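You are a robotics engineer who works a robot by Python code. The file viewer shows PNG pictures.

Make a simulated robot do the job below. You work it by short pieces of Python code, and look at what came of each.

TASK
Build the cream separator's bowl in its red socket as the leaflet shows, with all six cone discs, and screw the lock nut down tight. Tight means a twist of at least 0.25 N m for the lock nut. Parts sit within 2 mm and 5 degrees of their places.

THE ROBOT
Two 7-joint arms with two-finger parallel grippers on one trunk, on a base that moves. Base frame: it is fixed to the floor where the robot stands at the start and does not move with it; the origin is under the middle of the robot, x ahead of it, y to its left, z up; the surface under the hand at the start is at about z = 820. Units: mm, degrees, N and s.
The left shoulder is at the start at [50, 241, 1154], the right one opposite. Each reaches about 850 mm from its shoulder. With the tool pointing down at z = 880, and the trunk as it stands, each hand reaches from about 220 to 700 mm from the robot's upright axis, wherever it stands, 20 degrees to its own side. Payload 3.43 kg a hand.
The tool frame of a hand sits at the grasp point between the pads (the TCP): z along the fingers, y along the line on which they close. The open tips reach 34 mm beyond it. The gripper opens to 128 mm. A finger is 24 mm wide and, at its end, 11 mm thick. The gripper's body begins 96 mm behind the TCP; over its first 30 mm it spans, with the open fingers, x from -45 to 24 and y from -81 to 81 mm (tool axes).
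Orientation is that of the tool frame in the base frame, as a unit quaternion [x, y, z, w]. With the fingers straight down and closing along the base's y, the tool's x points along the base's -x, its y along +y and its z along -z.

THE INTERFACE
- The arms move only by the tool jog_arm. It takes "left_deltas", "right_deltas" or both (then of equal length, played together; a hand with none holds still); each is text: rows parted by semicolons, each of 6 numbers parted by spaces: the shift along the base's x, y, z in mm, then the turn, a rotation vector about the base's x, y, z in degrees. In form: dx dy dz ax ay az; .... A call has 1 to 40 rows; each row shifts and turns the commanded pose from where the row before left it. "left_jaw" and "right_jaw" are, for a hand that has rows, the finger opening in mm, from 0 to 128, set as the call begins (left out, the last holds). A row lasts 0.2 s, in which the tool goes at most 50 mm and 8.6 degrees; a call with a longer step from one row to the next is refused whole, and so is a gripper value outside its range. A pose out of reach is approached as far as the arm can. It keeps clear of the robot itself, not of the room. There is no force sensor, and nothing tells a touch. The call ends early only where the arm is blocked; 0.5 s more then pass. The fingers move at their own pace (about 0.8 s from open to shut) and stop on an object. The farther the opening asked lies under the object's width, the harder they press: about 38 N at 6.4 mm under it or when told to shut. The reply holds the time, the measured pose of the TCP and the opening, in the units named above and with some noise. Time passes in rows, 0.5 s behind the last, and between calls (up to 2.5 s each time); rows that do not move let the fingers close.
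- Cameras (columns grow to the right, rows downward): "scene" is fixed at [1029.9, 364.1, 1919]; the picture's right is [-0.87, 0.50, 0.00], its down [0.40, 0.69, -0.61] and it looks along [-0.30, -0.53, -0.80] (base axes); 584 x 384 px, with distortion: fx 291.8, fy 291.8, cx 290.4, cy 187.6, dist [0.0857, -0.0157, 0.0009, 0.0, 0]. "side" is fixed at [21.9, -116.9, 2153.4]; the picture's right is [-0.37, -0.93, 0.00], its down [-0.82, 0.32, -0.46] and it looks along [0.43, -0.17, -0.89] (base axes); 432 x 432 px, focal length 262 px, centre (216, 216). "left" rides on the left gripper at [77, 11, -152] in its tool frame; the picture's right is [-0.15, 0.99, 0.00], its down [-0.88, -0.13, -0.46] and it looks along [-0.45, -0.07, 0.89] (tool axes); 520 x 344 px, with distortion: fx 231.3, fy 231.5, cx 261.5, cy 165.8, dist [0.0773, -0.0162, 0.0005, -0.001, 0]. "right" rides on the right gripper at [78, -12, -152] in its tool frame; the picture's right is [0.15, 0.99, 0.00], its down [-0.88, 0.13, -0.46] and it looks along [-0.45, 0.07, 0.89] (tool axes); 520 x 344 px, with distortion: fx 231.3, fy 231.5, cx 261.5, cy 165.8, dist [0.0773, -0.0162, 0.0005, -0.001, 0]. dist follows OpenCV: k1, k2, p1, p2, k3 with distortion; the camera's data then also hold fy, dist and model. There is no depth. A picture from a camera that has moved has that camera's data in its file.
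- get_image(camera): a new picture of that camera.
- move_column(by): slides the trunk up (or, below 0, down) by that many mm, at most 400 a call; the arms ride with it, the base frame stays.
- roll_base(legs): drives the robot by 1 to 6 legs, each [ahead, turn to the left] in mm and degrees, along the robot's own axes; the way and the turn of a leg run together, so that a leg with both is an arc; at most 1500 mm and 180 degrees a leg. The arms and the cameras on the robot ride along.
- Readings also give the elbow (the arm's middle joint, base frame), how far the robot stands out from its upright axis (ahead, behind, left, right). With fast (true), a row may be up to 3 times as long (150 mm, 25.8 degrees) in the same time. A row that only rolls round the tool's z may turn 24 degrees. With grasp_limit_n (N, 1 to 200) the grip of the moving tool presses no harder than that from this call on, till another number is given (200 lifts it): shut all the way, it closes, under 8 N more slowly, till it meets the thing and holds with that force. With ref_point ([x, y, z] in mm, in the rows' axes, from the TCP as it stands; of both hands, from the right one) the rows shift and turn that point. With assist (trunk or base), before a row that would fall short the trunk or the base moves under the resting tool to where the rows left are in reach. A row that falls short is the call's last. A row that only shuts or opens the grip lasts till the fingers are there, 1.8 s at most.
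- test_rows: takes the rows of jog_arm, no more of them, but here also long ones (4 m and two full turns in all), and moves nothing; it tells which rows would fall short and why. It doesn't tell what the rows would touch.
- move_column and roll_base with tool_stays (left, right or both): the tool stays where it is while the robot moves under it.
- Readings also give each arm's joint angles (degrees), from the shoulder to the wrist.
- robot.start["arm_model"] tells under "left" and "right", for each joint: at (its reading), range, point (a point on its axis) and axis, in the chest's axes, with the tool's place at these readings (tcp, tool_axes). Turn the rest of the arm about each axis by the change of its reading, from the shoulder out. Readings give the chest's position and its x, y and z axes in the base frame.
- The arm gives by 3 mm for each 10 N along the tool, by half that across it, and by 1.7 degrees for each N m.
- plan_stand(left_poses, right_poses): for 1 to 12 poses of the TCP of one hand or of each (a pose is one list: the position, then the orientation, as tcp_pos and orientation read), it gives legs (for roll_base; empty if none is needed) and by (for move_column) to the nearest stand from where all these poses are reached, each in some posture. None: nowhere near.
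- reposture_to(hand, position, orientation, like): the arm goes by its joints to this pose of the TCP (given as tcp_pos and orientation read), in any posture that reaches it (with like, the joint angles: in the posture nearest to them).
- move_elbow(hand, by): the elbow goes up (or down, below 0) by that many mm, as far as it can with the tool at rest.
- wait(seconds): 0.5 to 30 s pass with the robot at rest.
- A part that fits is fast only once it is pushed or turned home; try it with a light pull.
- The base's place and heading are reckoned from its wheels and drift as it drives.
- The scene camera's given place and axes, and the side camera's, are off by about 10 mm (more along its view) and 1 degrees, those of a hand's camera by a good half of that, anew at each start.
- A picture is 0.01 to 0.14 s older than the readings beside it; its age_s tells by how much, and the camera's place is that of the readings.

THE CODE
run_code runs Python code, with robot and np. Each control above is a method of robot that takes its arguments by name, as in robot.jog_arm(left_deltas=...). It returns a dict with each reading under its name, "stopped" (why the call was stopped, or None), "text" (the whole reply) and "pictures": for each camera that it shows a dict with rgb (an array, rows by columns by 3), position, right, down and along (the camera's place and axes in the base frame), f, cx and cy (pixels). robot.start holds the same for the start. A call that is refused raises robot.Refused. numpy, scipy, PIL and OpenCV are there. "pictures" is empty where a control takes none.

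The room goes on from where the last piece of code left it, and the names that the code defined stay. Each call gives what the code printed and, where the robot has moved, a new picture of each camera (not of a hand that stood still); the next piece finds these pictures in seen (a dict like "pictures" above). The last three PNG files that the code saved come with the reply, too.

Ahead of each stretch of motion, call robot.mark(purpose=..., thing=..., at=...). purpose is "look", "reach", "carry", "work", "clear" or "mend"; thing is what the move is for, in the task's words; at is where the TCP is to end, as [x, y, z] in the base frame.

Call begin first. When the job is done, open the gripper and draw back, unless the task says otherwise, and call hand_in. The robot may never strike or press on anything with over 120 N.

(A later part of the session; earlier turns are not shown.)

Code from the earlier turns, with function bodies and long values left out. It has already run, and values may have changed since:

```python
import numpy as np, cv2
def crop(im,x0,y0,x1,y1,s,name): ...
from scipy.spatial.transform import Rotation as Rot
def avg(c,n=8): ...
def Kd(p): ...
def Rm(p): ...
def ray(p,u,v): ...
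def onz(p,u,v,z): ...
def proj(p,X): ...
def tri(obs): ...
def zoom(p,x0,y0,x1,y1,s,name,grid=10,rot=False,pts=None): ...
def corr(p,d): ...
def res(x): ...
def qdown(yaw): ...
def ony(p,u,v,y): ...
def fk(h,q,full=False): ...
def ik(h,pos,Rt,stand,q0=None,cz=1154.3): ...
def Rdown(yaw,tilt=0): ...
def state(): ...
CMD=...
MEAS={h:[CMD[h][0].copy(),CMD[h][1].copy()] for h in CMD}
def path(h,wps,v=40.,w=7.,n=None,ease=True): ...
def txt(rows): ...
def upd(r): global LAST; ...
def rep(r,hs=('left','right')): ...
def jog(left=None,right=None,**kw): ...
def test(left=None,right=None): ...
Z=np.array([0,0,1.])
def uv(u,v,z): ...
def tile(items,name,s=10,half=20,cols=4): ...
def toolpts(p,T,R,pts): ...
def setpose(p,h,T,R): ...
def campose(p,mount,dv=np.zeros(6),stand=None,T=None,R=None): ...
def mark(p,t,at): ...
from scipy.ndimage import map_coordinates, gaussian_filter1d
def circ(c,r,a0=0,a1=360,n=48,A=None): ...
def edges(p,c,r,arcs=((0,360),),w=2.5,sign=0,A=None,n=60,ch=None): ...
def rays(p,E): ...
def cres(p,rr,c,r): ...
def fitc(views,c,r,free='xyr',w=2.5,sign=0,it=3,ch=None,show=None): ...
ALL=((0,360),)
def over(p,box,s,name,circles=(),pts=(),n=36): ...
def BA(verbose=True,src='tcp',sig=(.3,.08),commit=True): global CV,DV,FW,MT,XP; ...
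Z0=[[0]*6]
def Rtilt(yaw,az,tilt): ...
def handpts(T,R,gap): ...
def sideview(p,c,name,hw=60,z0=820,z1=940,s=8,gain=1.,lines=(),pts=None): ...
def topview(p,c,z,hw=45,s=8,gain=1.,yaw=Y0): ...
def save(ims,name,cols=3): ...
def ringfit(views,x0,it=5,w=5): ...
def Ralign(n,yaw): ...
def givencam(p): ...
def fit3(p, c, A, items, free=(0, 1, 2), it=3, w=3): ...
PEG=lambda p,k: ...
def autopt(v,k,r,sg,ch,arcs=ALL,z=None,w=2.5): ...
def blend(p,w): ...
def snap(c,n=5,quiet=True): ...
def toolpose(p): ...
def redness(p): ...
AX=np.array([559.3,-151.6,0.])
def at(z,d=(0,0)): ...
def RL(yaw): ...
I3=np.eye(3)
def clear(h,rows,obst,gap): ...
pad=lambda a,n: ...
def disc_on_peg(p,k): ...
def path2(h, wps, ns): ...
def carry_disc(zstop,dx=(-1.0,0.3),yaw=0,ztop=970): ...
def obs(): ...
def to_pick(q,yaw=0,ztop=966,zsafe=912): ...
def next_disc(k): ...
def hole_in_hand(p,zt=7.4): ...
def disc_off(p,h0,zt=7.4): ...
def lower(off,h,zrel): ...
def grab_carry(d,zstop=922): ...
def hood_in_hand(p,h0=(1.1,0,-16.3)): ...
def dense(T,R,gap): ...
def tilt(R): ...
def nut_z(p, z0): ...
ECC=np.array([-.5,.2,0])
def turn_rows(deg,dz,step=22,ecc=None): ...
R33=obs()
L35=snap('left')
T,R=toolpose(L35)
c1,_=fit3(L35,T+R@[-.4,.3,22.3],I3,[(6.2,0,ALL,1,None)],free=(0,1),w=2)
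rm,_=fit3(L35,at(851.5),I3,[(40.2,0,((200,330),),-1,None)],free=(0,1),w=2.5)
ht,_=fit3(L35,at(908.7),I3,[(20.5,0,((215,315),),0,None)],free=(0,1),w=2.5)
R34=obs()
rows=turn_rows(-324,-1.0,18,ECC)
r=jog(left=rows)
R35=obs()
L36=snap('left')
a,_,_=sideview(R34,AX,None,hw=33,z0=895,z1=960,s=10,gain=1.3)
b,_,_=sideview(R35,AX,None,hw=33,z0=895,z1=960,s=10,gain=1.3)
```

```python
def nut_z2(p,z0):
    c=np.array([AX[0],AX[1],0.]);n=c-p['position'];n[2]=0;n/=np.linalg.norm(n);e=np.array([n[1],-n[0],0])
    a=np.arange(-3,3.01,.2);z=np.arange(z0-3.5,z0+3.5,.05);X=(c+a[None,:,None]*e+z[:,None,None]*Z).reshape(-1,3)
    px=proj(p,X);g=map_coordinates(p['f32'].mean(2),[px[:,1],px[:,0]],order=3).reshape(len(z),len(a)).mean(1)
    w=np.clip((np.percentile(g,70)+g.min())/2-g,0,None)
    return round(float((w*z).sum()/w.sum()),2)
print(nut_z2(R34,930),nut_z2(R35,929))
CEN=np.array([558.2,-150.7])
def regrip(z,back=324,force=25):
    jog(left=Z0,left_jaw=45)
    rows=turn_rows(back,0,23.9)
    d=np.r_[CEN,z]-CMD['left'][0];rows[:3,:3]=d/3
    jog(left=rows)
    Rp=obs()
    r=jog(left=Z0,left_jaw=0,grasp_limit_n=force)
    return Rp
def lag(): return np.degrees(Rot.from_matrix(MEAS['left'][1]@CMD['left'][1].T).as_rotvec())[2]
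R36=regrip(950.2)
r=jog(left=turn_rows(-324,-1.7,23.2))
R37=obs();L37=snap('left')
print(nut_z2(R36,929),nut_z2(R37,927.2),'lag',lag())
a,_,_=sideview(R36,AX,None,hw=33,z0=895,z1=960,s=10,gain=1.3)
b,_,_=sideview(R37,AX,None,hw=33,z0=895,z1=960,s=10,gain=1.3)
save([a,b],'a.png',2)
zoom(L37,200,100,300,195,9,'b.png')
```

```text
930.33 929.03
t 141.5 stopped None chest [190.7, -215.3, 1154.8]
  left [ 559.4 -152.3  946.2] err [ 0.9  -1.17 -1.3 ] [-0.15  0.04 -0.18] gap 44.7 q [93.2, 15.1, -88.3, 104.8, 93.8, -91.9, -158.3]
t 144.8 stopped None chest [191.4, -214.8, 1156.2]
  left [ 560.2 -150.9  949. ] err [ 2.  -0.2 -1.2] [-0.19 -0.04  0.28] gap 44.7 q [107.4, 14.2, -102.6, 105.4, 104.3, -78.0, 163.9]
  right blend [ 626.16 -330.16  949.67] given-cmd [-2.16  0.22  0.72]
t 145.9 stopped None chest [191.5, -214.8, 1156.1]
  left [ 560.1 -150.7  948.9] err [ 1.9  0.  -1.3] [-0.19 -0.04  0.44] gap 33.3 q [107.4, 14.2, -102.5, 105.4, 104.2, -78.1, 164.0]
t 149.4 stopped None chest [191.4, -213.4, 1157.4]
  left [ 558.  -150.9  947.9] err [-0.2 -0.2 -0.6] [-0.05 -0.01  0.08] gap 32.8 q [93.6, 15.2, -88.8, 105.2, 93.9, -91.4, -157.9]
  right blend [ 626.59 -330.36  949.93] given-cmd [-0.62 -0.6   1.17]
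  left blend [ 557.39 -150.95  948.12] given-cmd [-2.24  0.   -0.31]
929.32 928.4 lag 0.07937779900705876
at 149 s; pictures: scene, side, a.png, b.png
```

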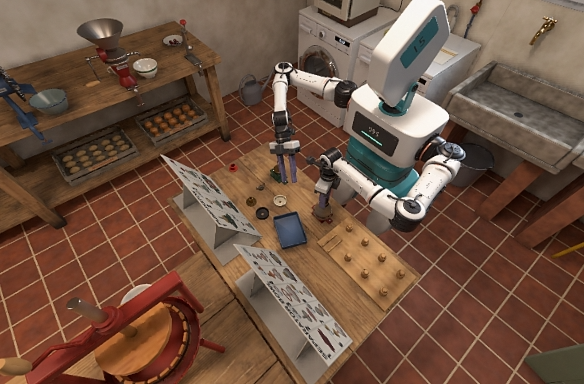

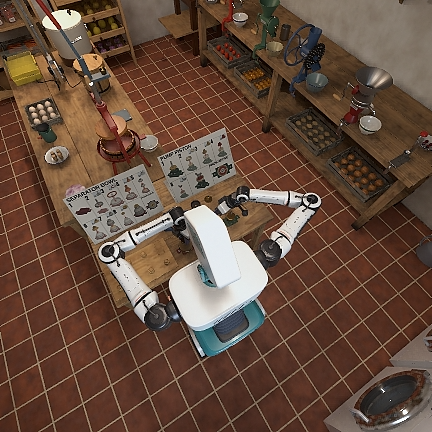

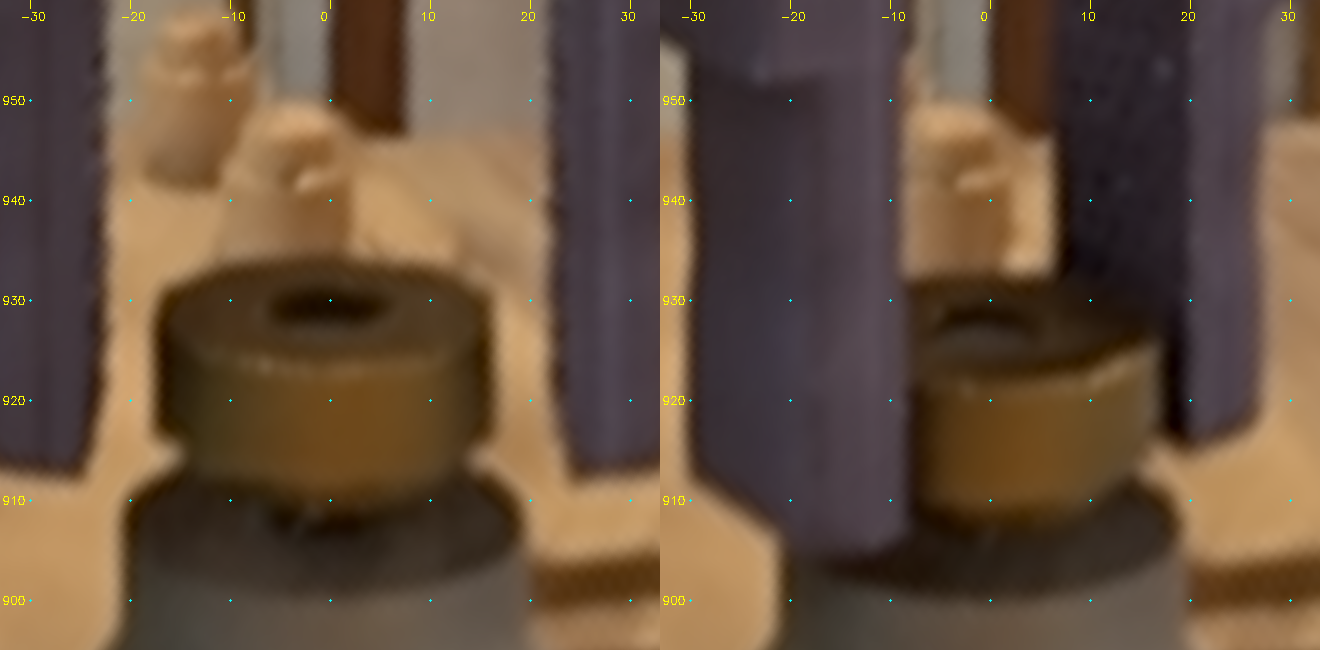

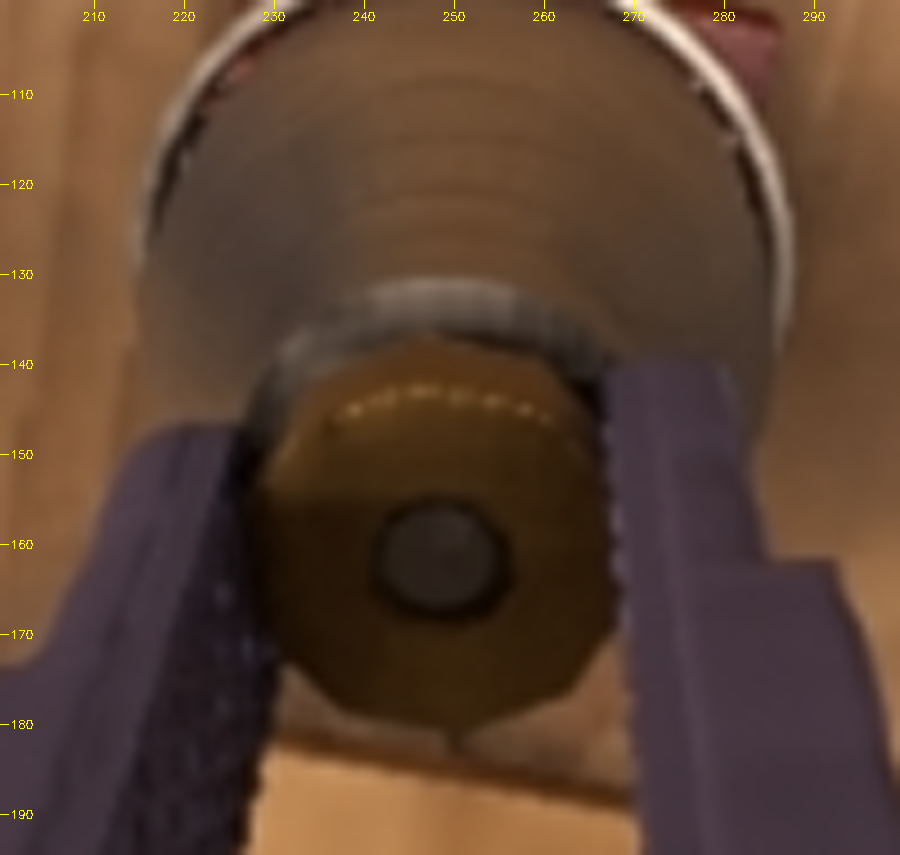

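```python
R38=regrip(949.3)
r=jog(left=turn_rows(-324,-1.8,23.2))
R39=obs();L38=snap('left')
print('lag',lag())
a,_,_=sideview(R38,AX,None,hw=28,z0=890,z1=945,s=12,gain=1.4)
b,_,_=sideview(R39,AX,None,hw=28,z0=890,z1=945,s=12,gain=1.4)
save([a,b],'a.png',2)
zoom(L38,200,100,300,195,9,'b.png')
```

```text
t 150.4 stopped None chest [191.3, -213.4, 1157.3]
  left [ 558.2 -151.   947.8] err [ 0.  -0.3 -0.7] [-0.1  -0.11  0.08] gap 45.0 q [93.6, 15.2, -88.8, 105.2, 93.9, -91.4, -157.9]
t 153.7 stopped None chest [192.7, -215.6, 1152.5]
  left [ 558.9 -151.6  949.8] err [ 0.7 -0.9  0.5] [ 0.04 -0.29  0.12] gap 45.0 q [107.3, 14.0, -101.8, 105.2, 104.0, -78.9, 164.2]
  right blend [ 626.4  -330.73  949.58] given-cmd [-1.2  -2.19  0.47]
t 154.7 stopped None chest [192.6, -215.8, 1152.5]
  left [ 558.4 -151.2  949.7] err [ 0.2 -0.5  0.4] [-0.12 -0.12  0.12] gap 34.3 q [107.1, 14.2, -101.8, 105.3, 104.1, -78.9, 164.1]
t 158.0 stopped None chest [190.9, -215.8, 1150.6]
  left [ 558.5 -150.8  946.4] err [ 0.3 -0.1 -1.1] [-0.12 -0.37 -0.28] gap 33.1 q [94.2, 15.3, -88.3, 105.4, 94.5, -91.8, -158.2]
  right blend [ 626.51 -330.98  949.74] given-cmd [-1.16 -2.39  0.62]
  left blend [ 557.42 -150.7   946.95] given-cmd [-2.62  0.92 -0.52]
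lag -0.27724604652287177
at 158 s; pictures: scene, side, a.png, b.png
```

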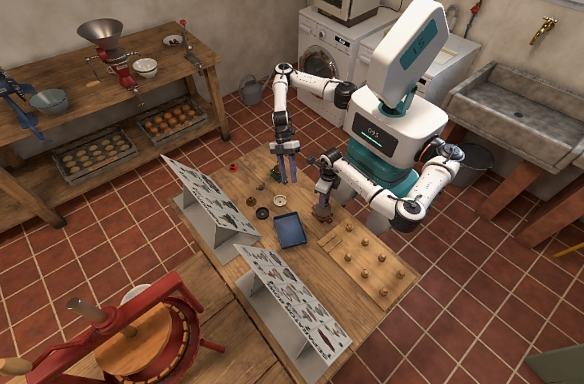

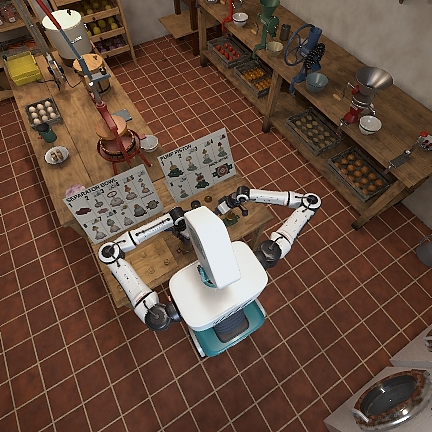

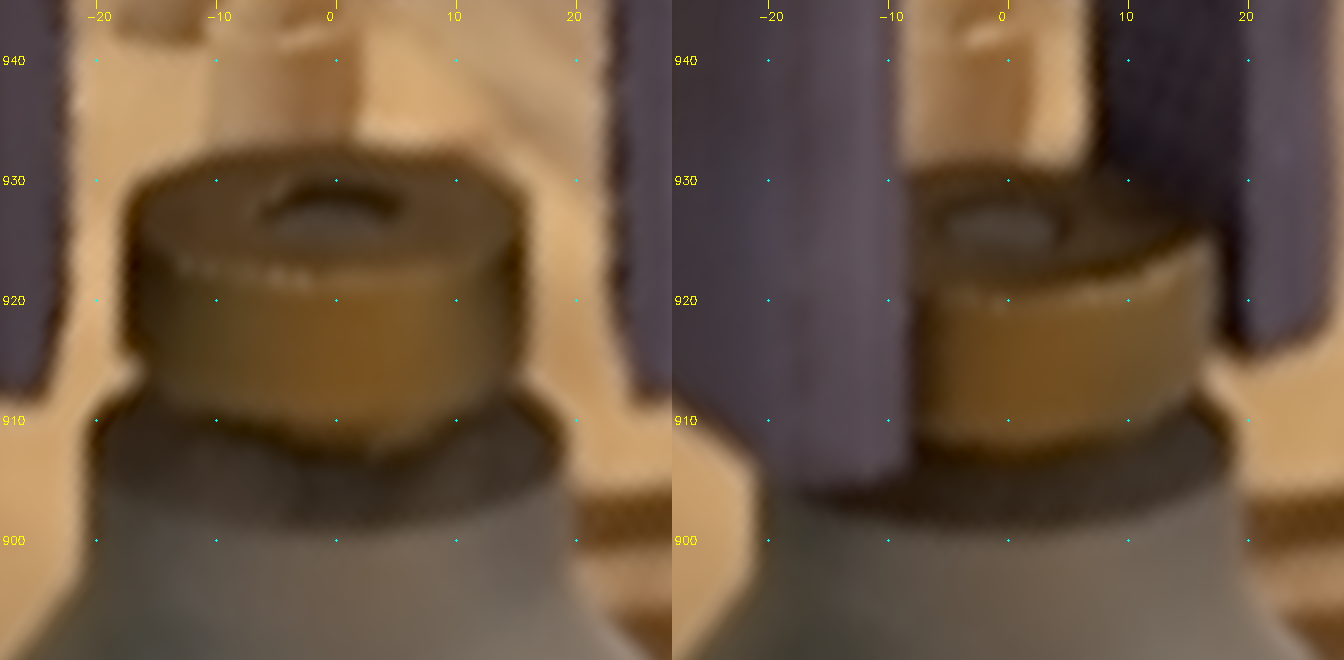

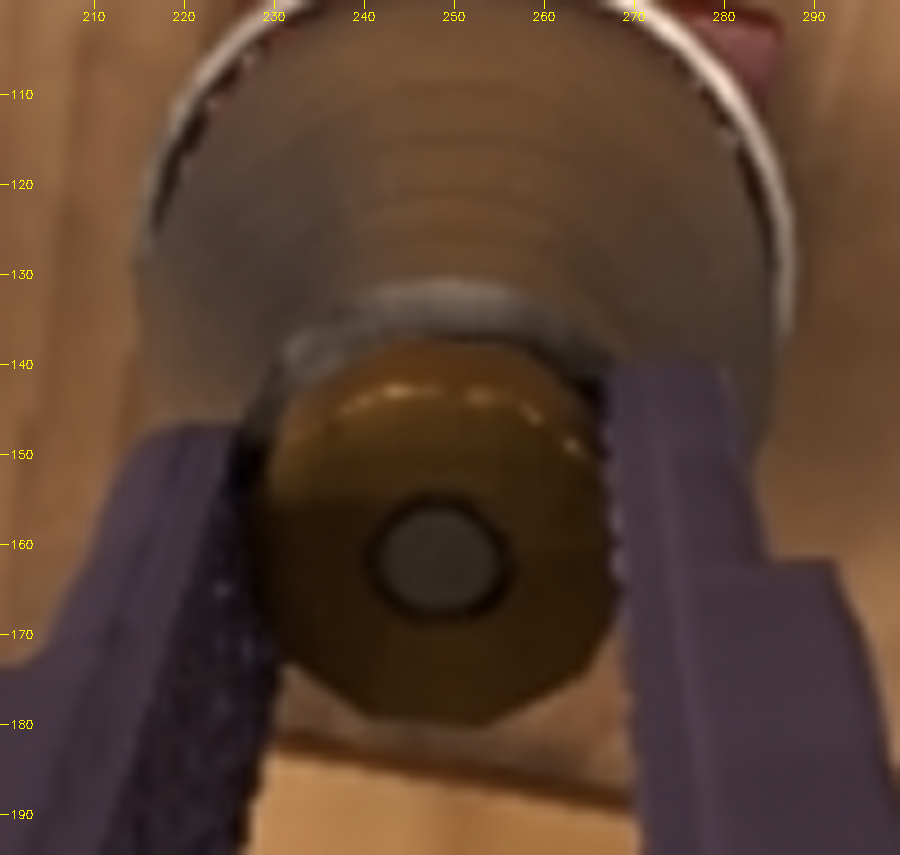

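```python
R40=regrip(947.8)
L39=snap('left')
r=jog(left=turn_rows(-324,-1.7,23.2))
R41=obs();L40=snap('left')
print('lag',lag())
a,_,_=sideview(R40,AX,None,hw=28,z0=890,z1=945,s=12,gain=1.4)
b,_,_=sideview(R41,AX,None,hw=28,z0=890,z1=945,s=12,gain=1.4)
save([a,b],'a.png',2)
def handview(p,zt=22.0):
    T,R=toolpose(p);yaw=np.degrees(np.arctan2(-R[1,0],-R[0,0]))
    return topview(p,T+R@[0,0,zt],T[2]-zt,hw=24,s=9,gain=1.6,yaw=yaw)
save([handview(p) for p in (L35,L36,L37,L38,L39,L40)],'b.png',3)
```

```text
t 158.7 stopped None chest [190.9, -215.8, 1150.6]
  left [ 560.1 -149.9  947.2] err [ 1.9  0.8 -0.3] [-0.06 -0.27  0.08] gap 44.9 q [94.2, 15.4, -88.4, 105.3, 94.5, -91.8, -157.8]
t 162.0 stopped None chest [190.0, -214.1, 1154.1]
  left [ 560.6 -150.3  946.8] err [ 2.4  0.4 -1. ] [0.14 0.11 0.28] gap 44.9 q [106.0, 14.0, -101.5, 105.0, 103.3, -79.5, 164.3]
  right blend [ 626.52 -330.91  949.57] given-cmd [-1.12 -2.2   0.24]
t 162.9 stopped None chest [189.8, -214.0, 1154.1]
  left [ 560.1 -150.3  947. ] err [ 1.9  0.4 -0.8] [-0.03 -0.04 -0.2 ] gap 34.2 q [106.0, 14.2, -101.4, 105.3, 103.0, -79.4, 164.0]
  left blend [ 558.12 -150.62  947.5 ] given-cmd [-1.44  0.73  0.19]
t 166.3 stopped None chest [190.0, -215.7, 1153.7]
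  left [ 558.1 -153.   944.7] err [-0.1 -2.3 -1.4] [-0.22 -0.31 -0.33] gap 32.6 q [93.4, 15.3, -88.3, 105.4, 93.7, -91.7, -158.2]
  right blend [ 626.53 -330.99  949.63] given-cmd [-1.08 -2.4   0.37]
  left blend [ 557.5  -151.58  945.62] given-cmd [-1.88 -0.4   0.07]
lag -0.333589184804173
at 166 s; pictures: scene, side, a.png, b.png
```

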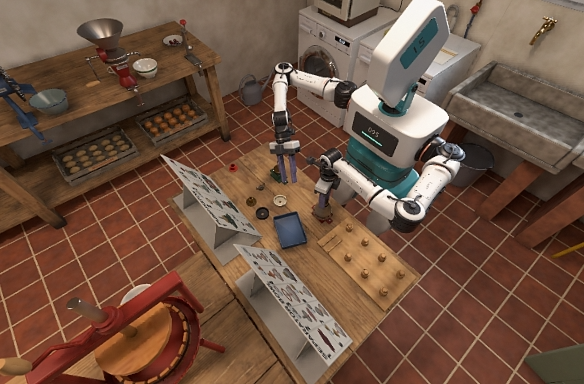

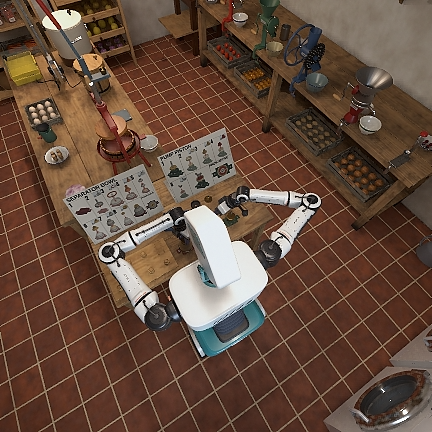

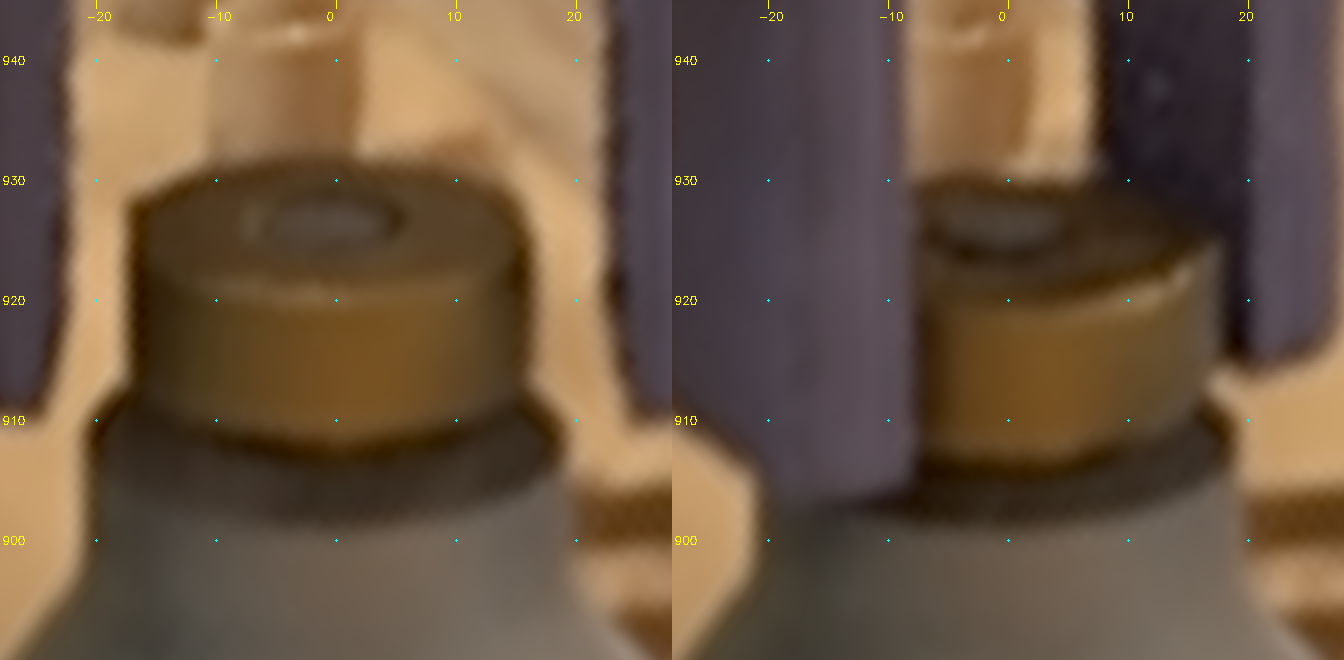

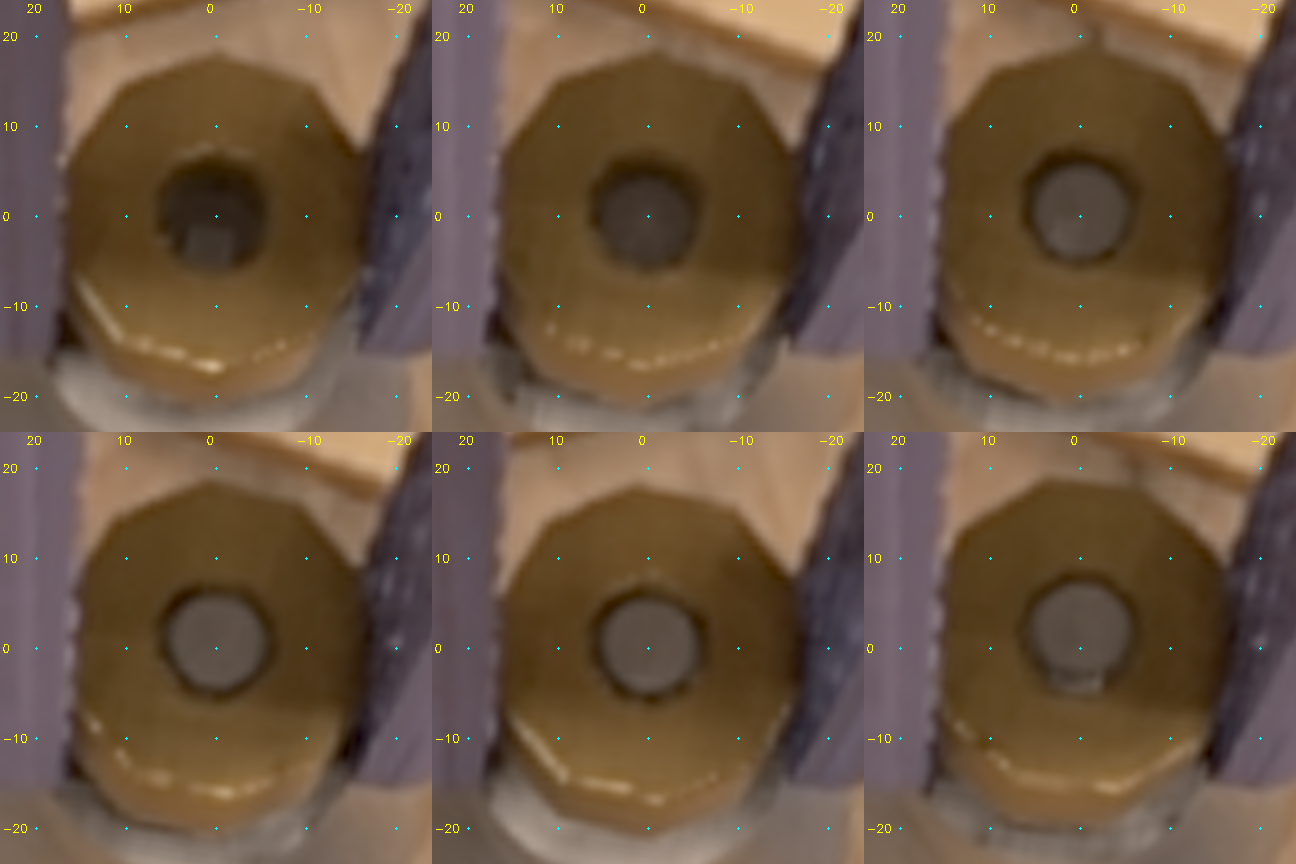

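```python
R42=regrip(946.6)
La=snap('left');print('lag',lag())
views=[La]
for i in range(3):
    r=jog(left=turn_rows(-108,-.5,22))
    views.append(snap('left'));print('lag',lag(),'given',np.degrees(Rot.from_matrix(givencam(views[-1])[1]@CMD['left'][1].T).as_rotvec())[2])
    if lag()>.7: break
R43=obs()
a,_,_=sideview(R42,AX,None,hw=28,z0=890,z1=945,s=12,gain=1.4)
b,_,_=sideview(R43,AX,None,hw=28,z0=890,z1=945,s=12,gain=1.4)
save([a,b],'a.png',2)
save([handview(p) for p in views],'b.png',2)
```

```text
t 167.1 stopped None chest [190.0, -215.6, 1153.7]
  left [ 559.2 -151.6  946.6] err [ 1.  -0.9  0.5] [-0.21 -0.31  0.23] gap 44.9 q [93.5, 15.3, -88.2, 105.3, 93.8, -91.8, -157.7]
t 170.4 stopped None chest [190.8, -213.7, 1152.3]
  left [ 559.6 -150.5  946.9] err [1.4 0.2 0.3] [0.06 0.19 0.12] gap 44.9 q [106.5, 14.1, -101.5, 105.1, 103.7, -79.4, 164.1]
  right blend [ 626.53 -330.89  949.73] given-cmd [-1.08 -2.2   0.58]
t 171.5 stopped None chest [190.7, -213.8, 1152.3]
  left [ 559.3 -150.6  947. ] err [1.1 0.1 0.4] [-0.1   0.2   0.12] gap 34.5 q [106.4, 14.3, -101.4, 105.2, 103.6, -79.3, 164.1]
  left blend [ 558.04 -150.72  946.44] given-cmd [-0.92  0.63 -0.44]
lag 0.11950232391722032
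t 173.1 stopped None chest [190.7, -214.4, 1151.9]
  left [ 559.5 -151.5  946.5] err [ 1.3 -0.8  0.4] [ 0.07  0.09 -0.28] gap 34.5 q [100.7, 15.2, -95.5, 105.3, 99.2, -84.7, 57.0]
  left blend [ 558.2  -151.66  945.9 ] given-cmd [-0.52 -2.23 -0.62]
lag -0.2804476582917931 given -0.21430156960841212
t 175.1 stopped None chest [189.4, -215.7, 1155.3]
  left [ 559.3 -151.3  945.8] err [ 1.1 -0.6  0.2] [ 0.32 -0.01  0.19] gap 35.3 q [96.1, 15.4, -91.6, 105.0, 96.0, -88.6, -50.5]
  left blend [ 557.53 -151.44  945.69] given-cmd [-2.98 -1.54  0.75]
lag 0.18635608891409206 given 0.09871294647592499
t 176.7 stopped None chest [191.2, -216.2, 1154.0]
  left [ 559.4 -151.6  944. ] err [ 1.2 -0.9 -1.1] [-0.41 -0.2  -0.33] gap 33.1 q [93.5, 15.4, -88.5, 105.2, 93.8, -91.4, -158.4]
  left blend [ 557.91 -151.21  944.83] given-cmd [-1.58 -0.33  0.62]
lag -0.33306493590389447 given -0.4827236979048741
  right blend [ 626.41 -331.06  949.69] given-cmd [-1.34 -2.5   0.53]
at 177 s; pictures: scene, side, a.png, b.png
```

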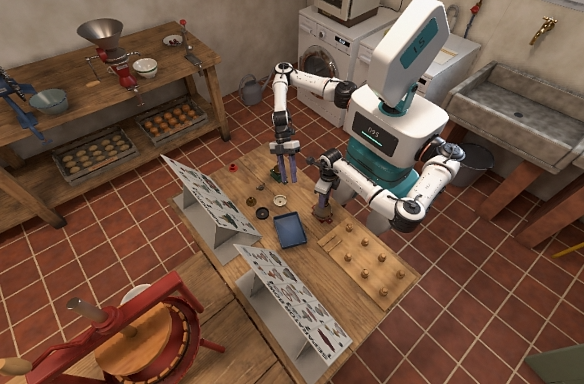

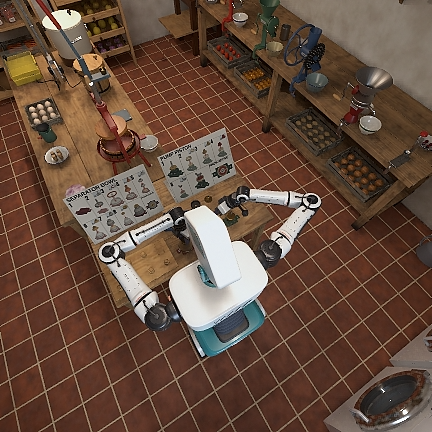

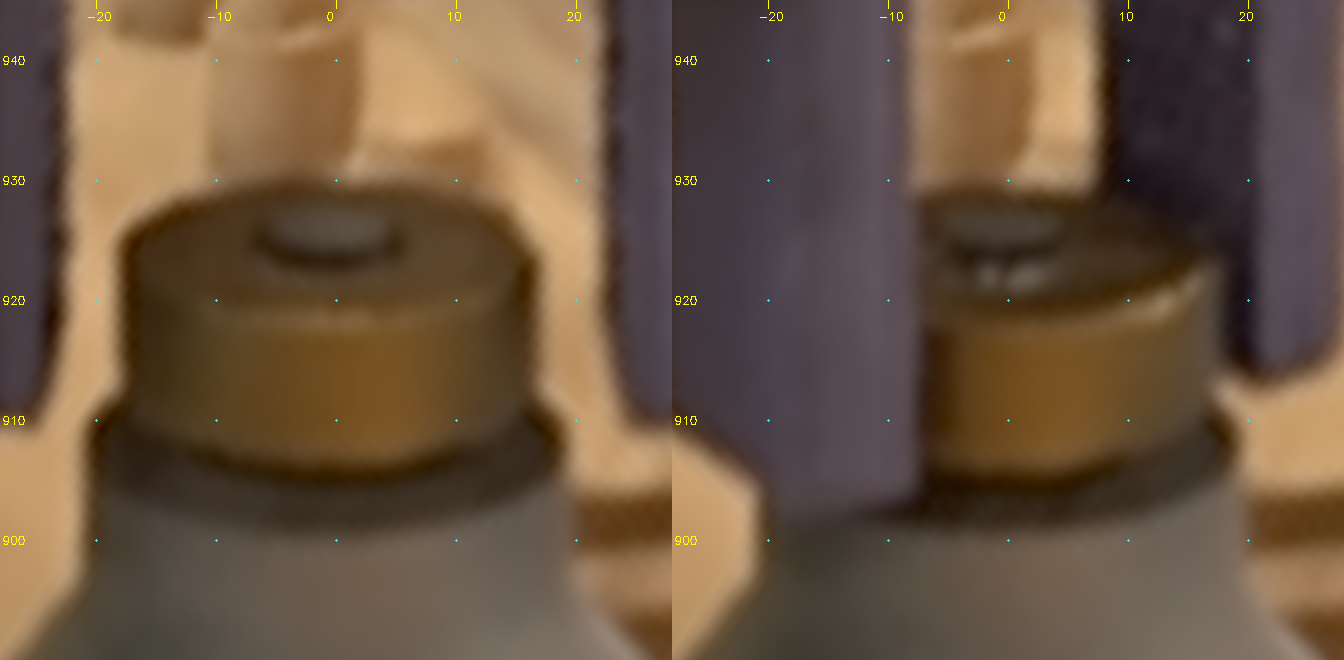

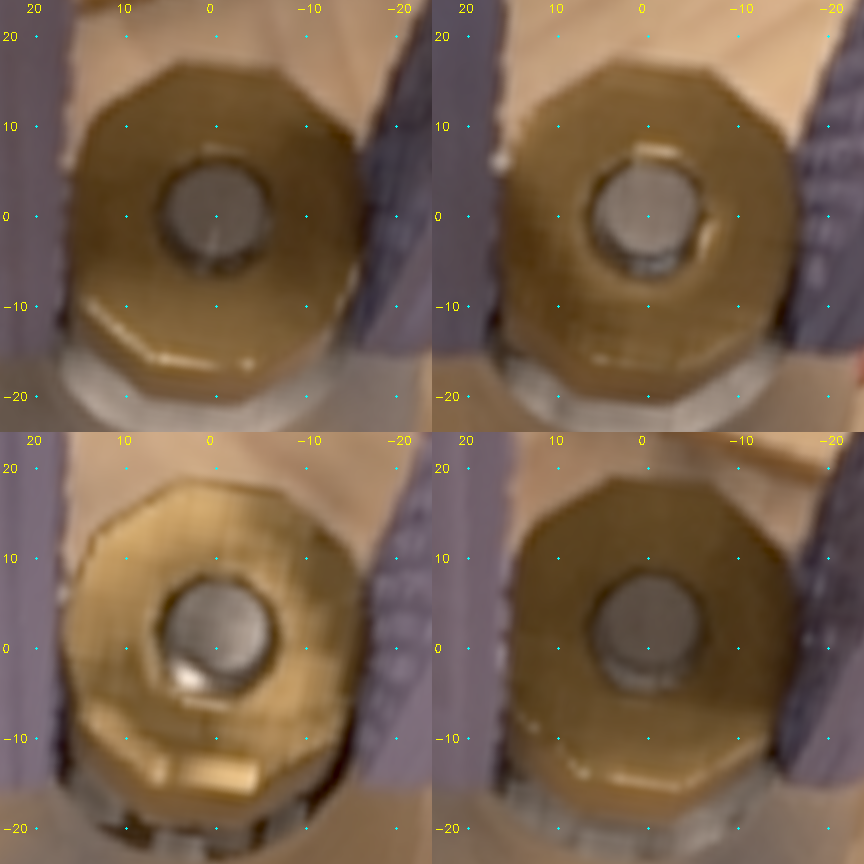

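```python
R44=regrip(945.4)
La=snap('left');print('lag',lag())
views=[La]
for i in range(3):
    r=jog(left=turn_rows(-108,-.5,22))
    views.append(snap('left'));print('lag',lag(),'given',np.degrees(Rot.from_matrix(givencam(views[-1])[1]@CMD['left'][1].T).as_rotvec())[2])
    if lag()>.6: break
R45=obs()
save([sideview(p,AX,None,hw=28,z0=895,z1=937,s=12,gain=1.6)[0] for p in (R40,R42,R44,R45)],'a.png',2)
save([handview(p) for p in views],'b.png',2)
```

```text
t 177.5 stopped None chest [191.4, -215.9, 1153.9]
  left [ 559.6 -151.6  944.4] err [ 1.4 -0.9 -0.7] [ 0.04 -0.32 -0.18] gap 44.7 q [93.5, 15.3, -88.8, 105.3, 93.6, -91.5, -158.2]
t 180.7 stopped None chest [191.4, -215.9, 1153.8]
  left [ 560.  -151.1  944.8] err [ 1.8 -0.4 -0.6] [-0.05 -0.37  0.12] gap 44.7 q [105.8, 14.3, -101.2, 105.5, 102.7, -79.5, 164.5]
  right blend [ 626.47 -330.88  949.73] given-cmd [-1.2  -2.2   0.57]
t 181.8 stopped None chest [191.4, -215.9, 1153.8]
  left [ 558.1 -151.   945.4] err [-0.1 -0.3 -0. ] [-0.05 -0.53 -0.04] gap 34.4 q [105.9, 14.3, -101.1, 105.7, 102.6, -79.4, 164.7]
  left blend [ 557.83 -150.86  945.21] given-cmd [-0.56  0.44 -0.16]
lag -0.04456679675304204
t 183.6 stopped None chest [190.2, -214.2, 1154.3]
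  left [ 560.9 -151.1  944.4] err [ 2.7 -0.4 -0.5] [-0.13  0.25  0.53] gap 33.8 q [99.8, 15.4, -95.3, 105.3, 98.5, -84.6, 57.7]
  left blend [ 558.85 -151.89  945.07] given-cmd [ 0.71 -3.54  1.8 ]
lag 0.5275295091978145 given 0.4327784716623792
t 185.2 stopped None chest [190.7, -215.2, 1155.8]
  left [ 560.  -151.   944.4] err [ 1.8 -0.3  0. ] [0.12 0.15 0.08] gap 35.5 q [95.3, 15.5, -91.1, 105.1, 95.3, -88.9, -50.5]
  left blend [ 557.94 -151.28  944.39] given-cmd [-2.04 -1.23  0.55]
lag 0.08241831136659224 given -0.10923166168880473
t 187.0 stopped None chest [191.9, -215.9, 1154.3]
  left [ 560.  -152.2  943.3] err [ 1.8 -1.5 -0.6] [-0.3   0.   -0.18] gap 33.3 q [93.5, 15.3, -89.0, 105.0, 93.9, -91.0, -158.4]
  left blend [ 558.17 -151.29  943.46] given-cmd [-1.12 -0.05 -0.56]
lag -0.17628393426411657 given -0.3335767673316795
  right blend [ 626.45 -331.04  949.6 ] given-cmd [-1.28 -2.51  0.37]
at 187 s; pictures: scene, side, a.png, b.png
```

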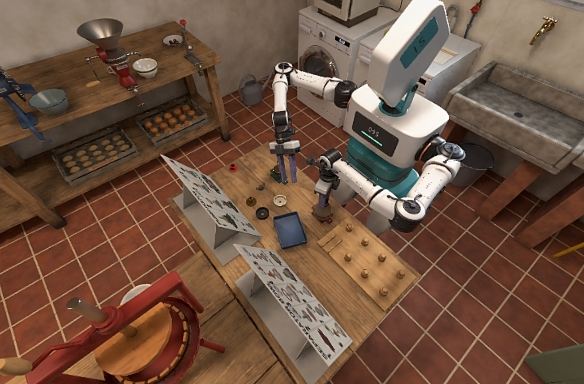

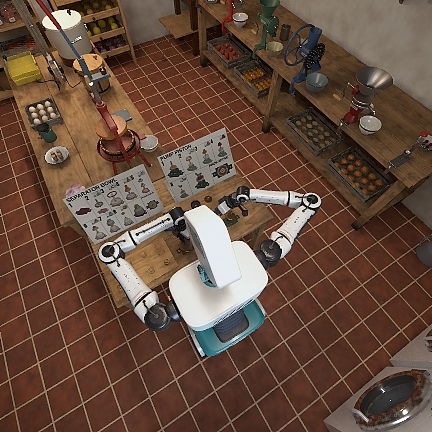

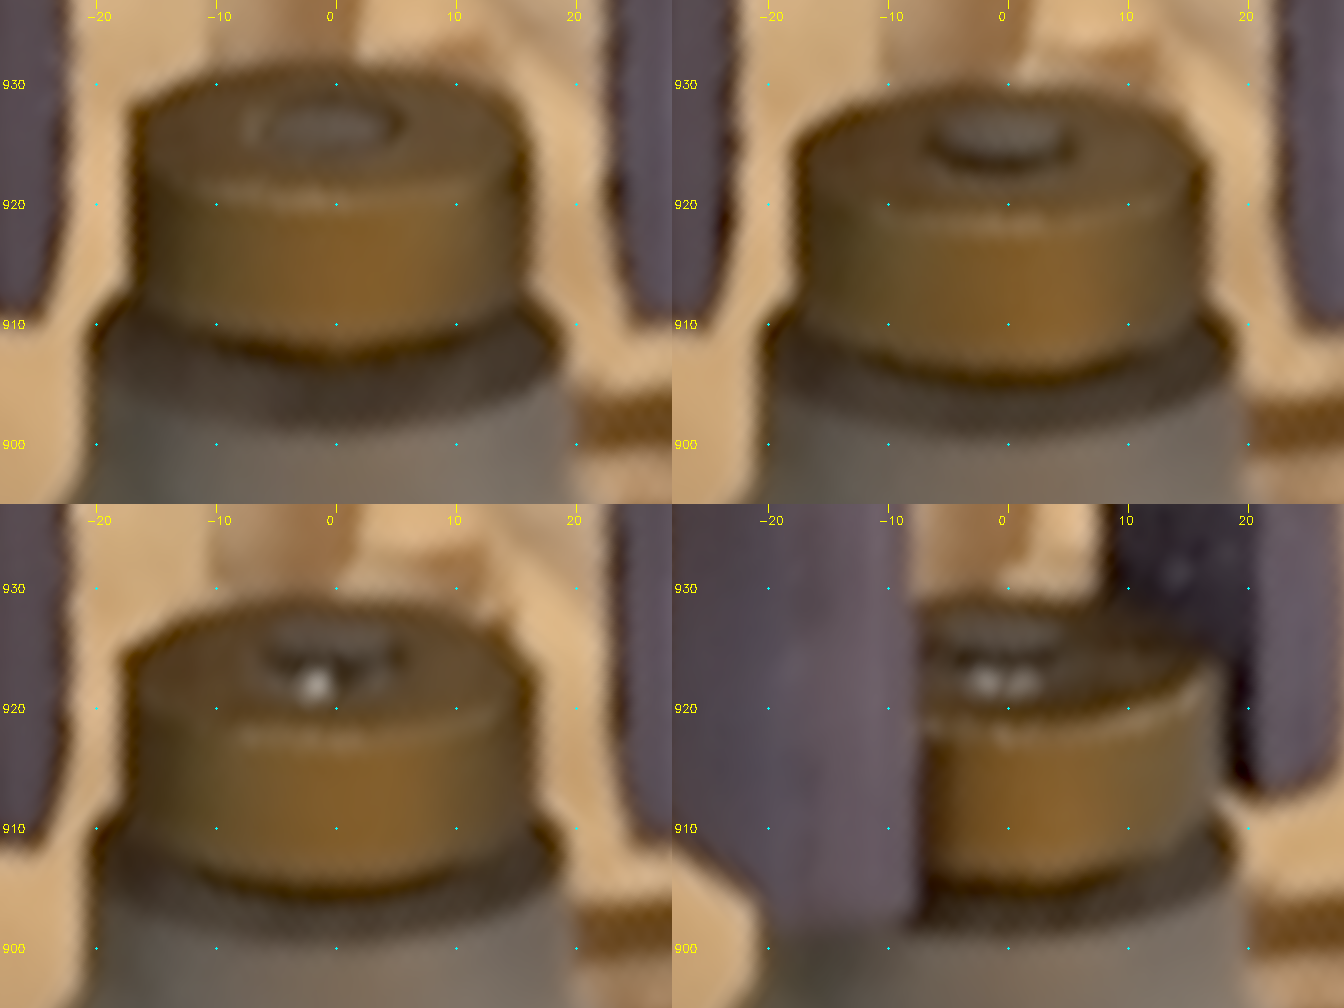

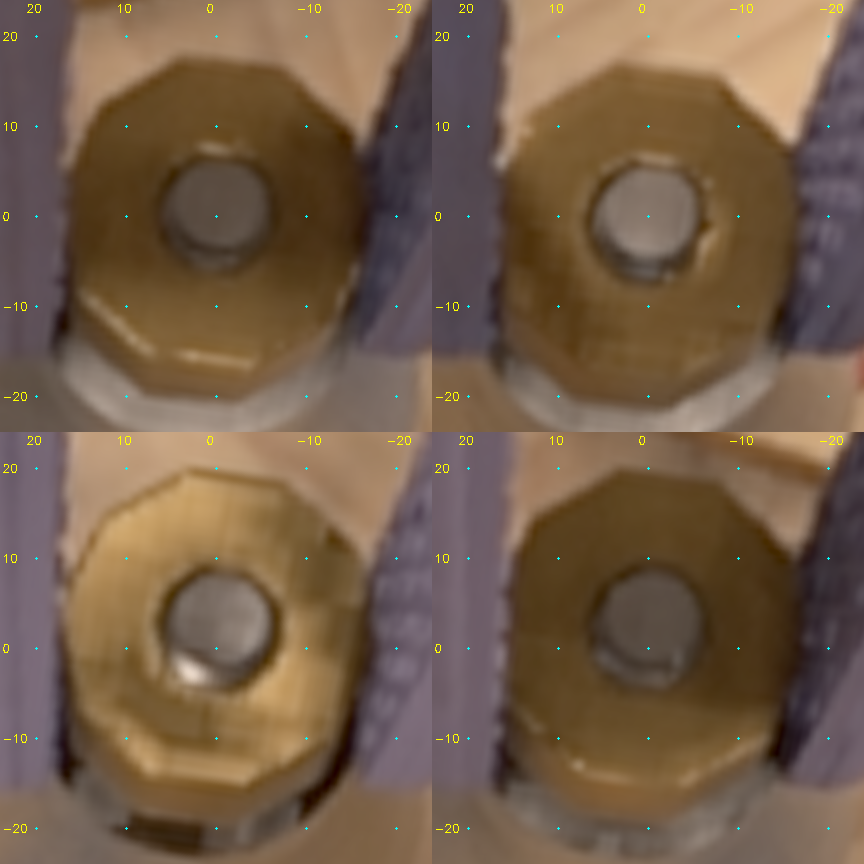

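```python
def prof(p,a0,a1,z0=893,z1=936):
    c=np.array([AX[0],AX[1],0.]);n=c-p['position'];n[2]=0;n/=np.linalg.norm(n);e=np.array([n[1],-n[0],0])
    a=np.arange(a0,a1,.25);z=np.arange(z0,z1,.05);X=(c+a[None,:,None]*e+z[:,None,None]*Z).reshape(-1,3)
    px=proj(p,X);return z,np.stack([map_coordinates(p['f32'][...,k],[px[:,1],px[:,0]],order=3).reshape(len(z),len(a)).mean(1) for k in range(3)],1)
def edge(z,g,lo,hi,sg):
    d=gaussian_filter1d(g,6,order=1)*sg;m=(z>lo)&(z<hi);return z[m][np.argmax(d[m])]
for k,p in dict(R34=R34,R35=R35,R36=R36,R37=R37,R38=R38,R39=R39,R40=R40,R41=R41,R42=R42,R43=R43,R44=R44,R45=R45).items():
    z,g=prof(p,-5,6)
    hd=edge(z,g.mean(1),898,903,-1);nb=edge(z,g[:,0],903.5,912,1);nt=edge(z,g[:,0],916,926,-1)
    print(k,'hood edge %.2f'%hd,'nut bottom %.2f'%(nb-hd),'nut top %.2f'%(nt-hd))
def facet(p,zt=None):
    T,R=toolpose(p);c=T+R@[0,0,22.];yaw=np.degrees(np.arctan2(-R[1,0],-R[0,0]))
    import io,contextlib
    with contextlib.redirect_stdout(io.StringIO()): c,_=fit3(p,c,I3,[(6.0,0,ALL,1,None)],free=(0,1),w=3)
    ang=np.arange(-45,45.1,1.5);rr=np.arange(14,21,.05);rad=[]
    for a in ang:
        d=np.array([np.cos(np.radians(yaw+a)),np.sin(np.radians(yaw+a)),0]);px=proj(p,c+np.outer(rr,d))
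        g=map_coordinates(p['f32'][...,2],[px[:,1],px[:,0]],order=3);rad.append(rr[np.argmax(gaussian_filter1d(g,5,order=1)[8:-8])+8])
    t=np.radians(ang);A=np.c_[np.ones_like(t),np.cos(t),np.sin(t),np.cos(10*t),np.sin(10*t)];x=np.linalg.lstsq(A,np.array(rad),rcond=None)[0]
    ph=np.degrees(np.arctan2(x[4],x[3]))/10
    return round(ph,1),round((ph+yaw)%36,1),round(np.hypot(x[3],x[4]),2)
for k,p in list(dict(L35=L35,L36=L36,L37=L37,L38=L38,L39=L39,L40=L40).items())+list(enumerate(views)): print(k,'vertex in hand, in world mod 36, amp',facet(p))
```

```text
R34 hood edge 900.15 nut bottom 10.30 nut top 25.40
R35 hood edge 899.90 nut bottom 10.95 nut top 23.70
R36 hood edge 900.25 nut bottom 11.00 nut top 23.60
R37 hood edge 899.90 nut bottom 9.40 nut top 22.05
R38 hood edge 900.50 nut bottom 9.25 nut top 22.00
R39 hood edge 900.50 nut bottom 7.75 nut top 20.25
R40 hood edge 900.90 nut bottom 7.65 nut top 20.30
R41 hood edge 900.90 nut bottom 6.05 nut top 18.55
R42 hood edge 900.35 nut bottom 6.10 nut top 18.75
R43 hood edge 900.60 nut bottom 5.20 nut top 22.25
R44 hood edge 900.25 nut bottom 5.40 nut top 18.05
R45 hood edge 900.80 nut bottom 5.20 nut top 17.90
L35 vertex in hand, in world mod 36, amp (np.float64(-1.3), np.float64(11.7), np.float64(0.31))
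L36 vertex in hand, in world mod 36, amp (np.float64(-1.8), np.float64(11.2), np.float64(0.36))
L37 vertex in hand, in world mod 36, amp (np.float64(-3.9), np.float64(9.2), np.float64(0.29))
L38 vertex in hand, in world mod 36, amp (np.float64(3.3), np.float64(16.2), np.float64(0.39))
L39 vertex in hand, in world mod 36, amp (np.float64(8.8), np.float64(21.7), np.float64(0.33))
L40 vertex in hand, in world mod 36, amp (np.float64(8.1), np.float64(21.0), np.float64(0.3))
0 vertex in hand, in world mod 36, amp (np.float64(8.4), np.float64(21.4), np.float64(0.34))
1 vertex in hand, in world mod 36, amp (np.float64(13.9), np.float64(27.2), np.float64(0.37))
2 vertex in hand, in world mod 36, amp (np.float64(15.8), np.float64(28.9), np.float64(0.29))
3 vertex in hand, in world mod 36, amp (np.float64(7.3), np.float64(20.2), np.float64(0.34))
at 187 s; pictures: none, as the robot has not moved
```

```python
def glag(p): return np.degrees(Rot.from_matrix(givencam(p)[1]@CMD['left'][1].T).as_rotvec())[2]
L41=views[-1];q7=LAST['left_joint angles'][6]
r=jog(left=Z0+[[0,0,0,0,0,-1.5]]*5+[[0,0,0,0,0,-.8],[0,0,0,0,0,-.4]],left_jaw=0,grasp_limit_n=40)
L42=snap('left');print('lag',lag(),glag(L42),'dq7',r['left_joint angles'][6]-q7,facet(L41),facet(L42))
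# true turn of the hand, from the bench as the hand camera sees it
def bench_turn(p0,p1):
    o=[]
    for p in(p0,p1):
        q=campose(p,MT['left'],T=p['cmd'][0],R=p['cmd'][1])
        o.append(cv2.cvtColor(topview(q,AX,820.5,hw=220,s=2,yaw=0),cv2.COLOR_RGB2GRAY).astype(np.float32))
    return o
o=bench_turn(L41,L42)
save([np.dstack([x]*3).astype(np.uint8) for x in o],'a.png',2)
save([handview(p) for p in (L41,L42)],'b.png',2)
```

```text
t 188.8 stopped None chest [191.9, -215.9, 1154.4]
  left [ 559.8 -152.2  943.2] err [ 1.6 -1.5 -0.7] [-0.24  0.14  1.68] gap 32.9 q [93.2, 15.2, -88.7, 105.1, 93.6, -91.4, -165.1]
  left blend [ 557.89 -151.52  943.69] given-cmd [-2.03 -1.    0.47]
lag 1.6835508792669511 1.6542497268814742 dq7 -6.699999999999989 (np.float64(7.3), np.float64(20.2), np.float64(0.34)) (np.float64(12.1), np.float64(17.3), np.float64(0.32))
at 189 s; pictures: scene, left, side, a.png, b.png
```

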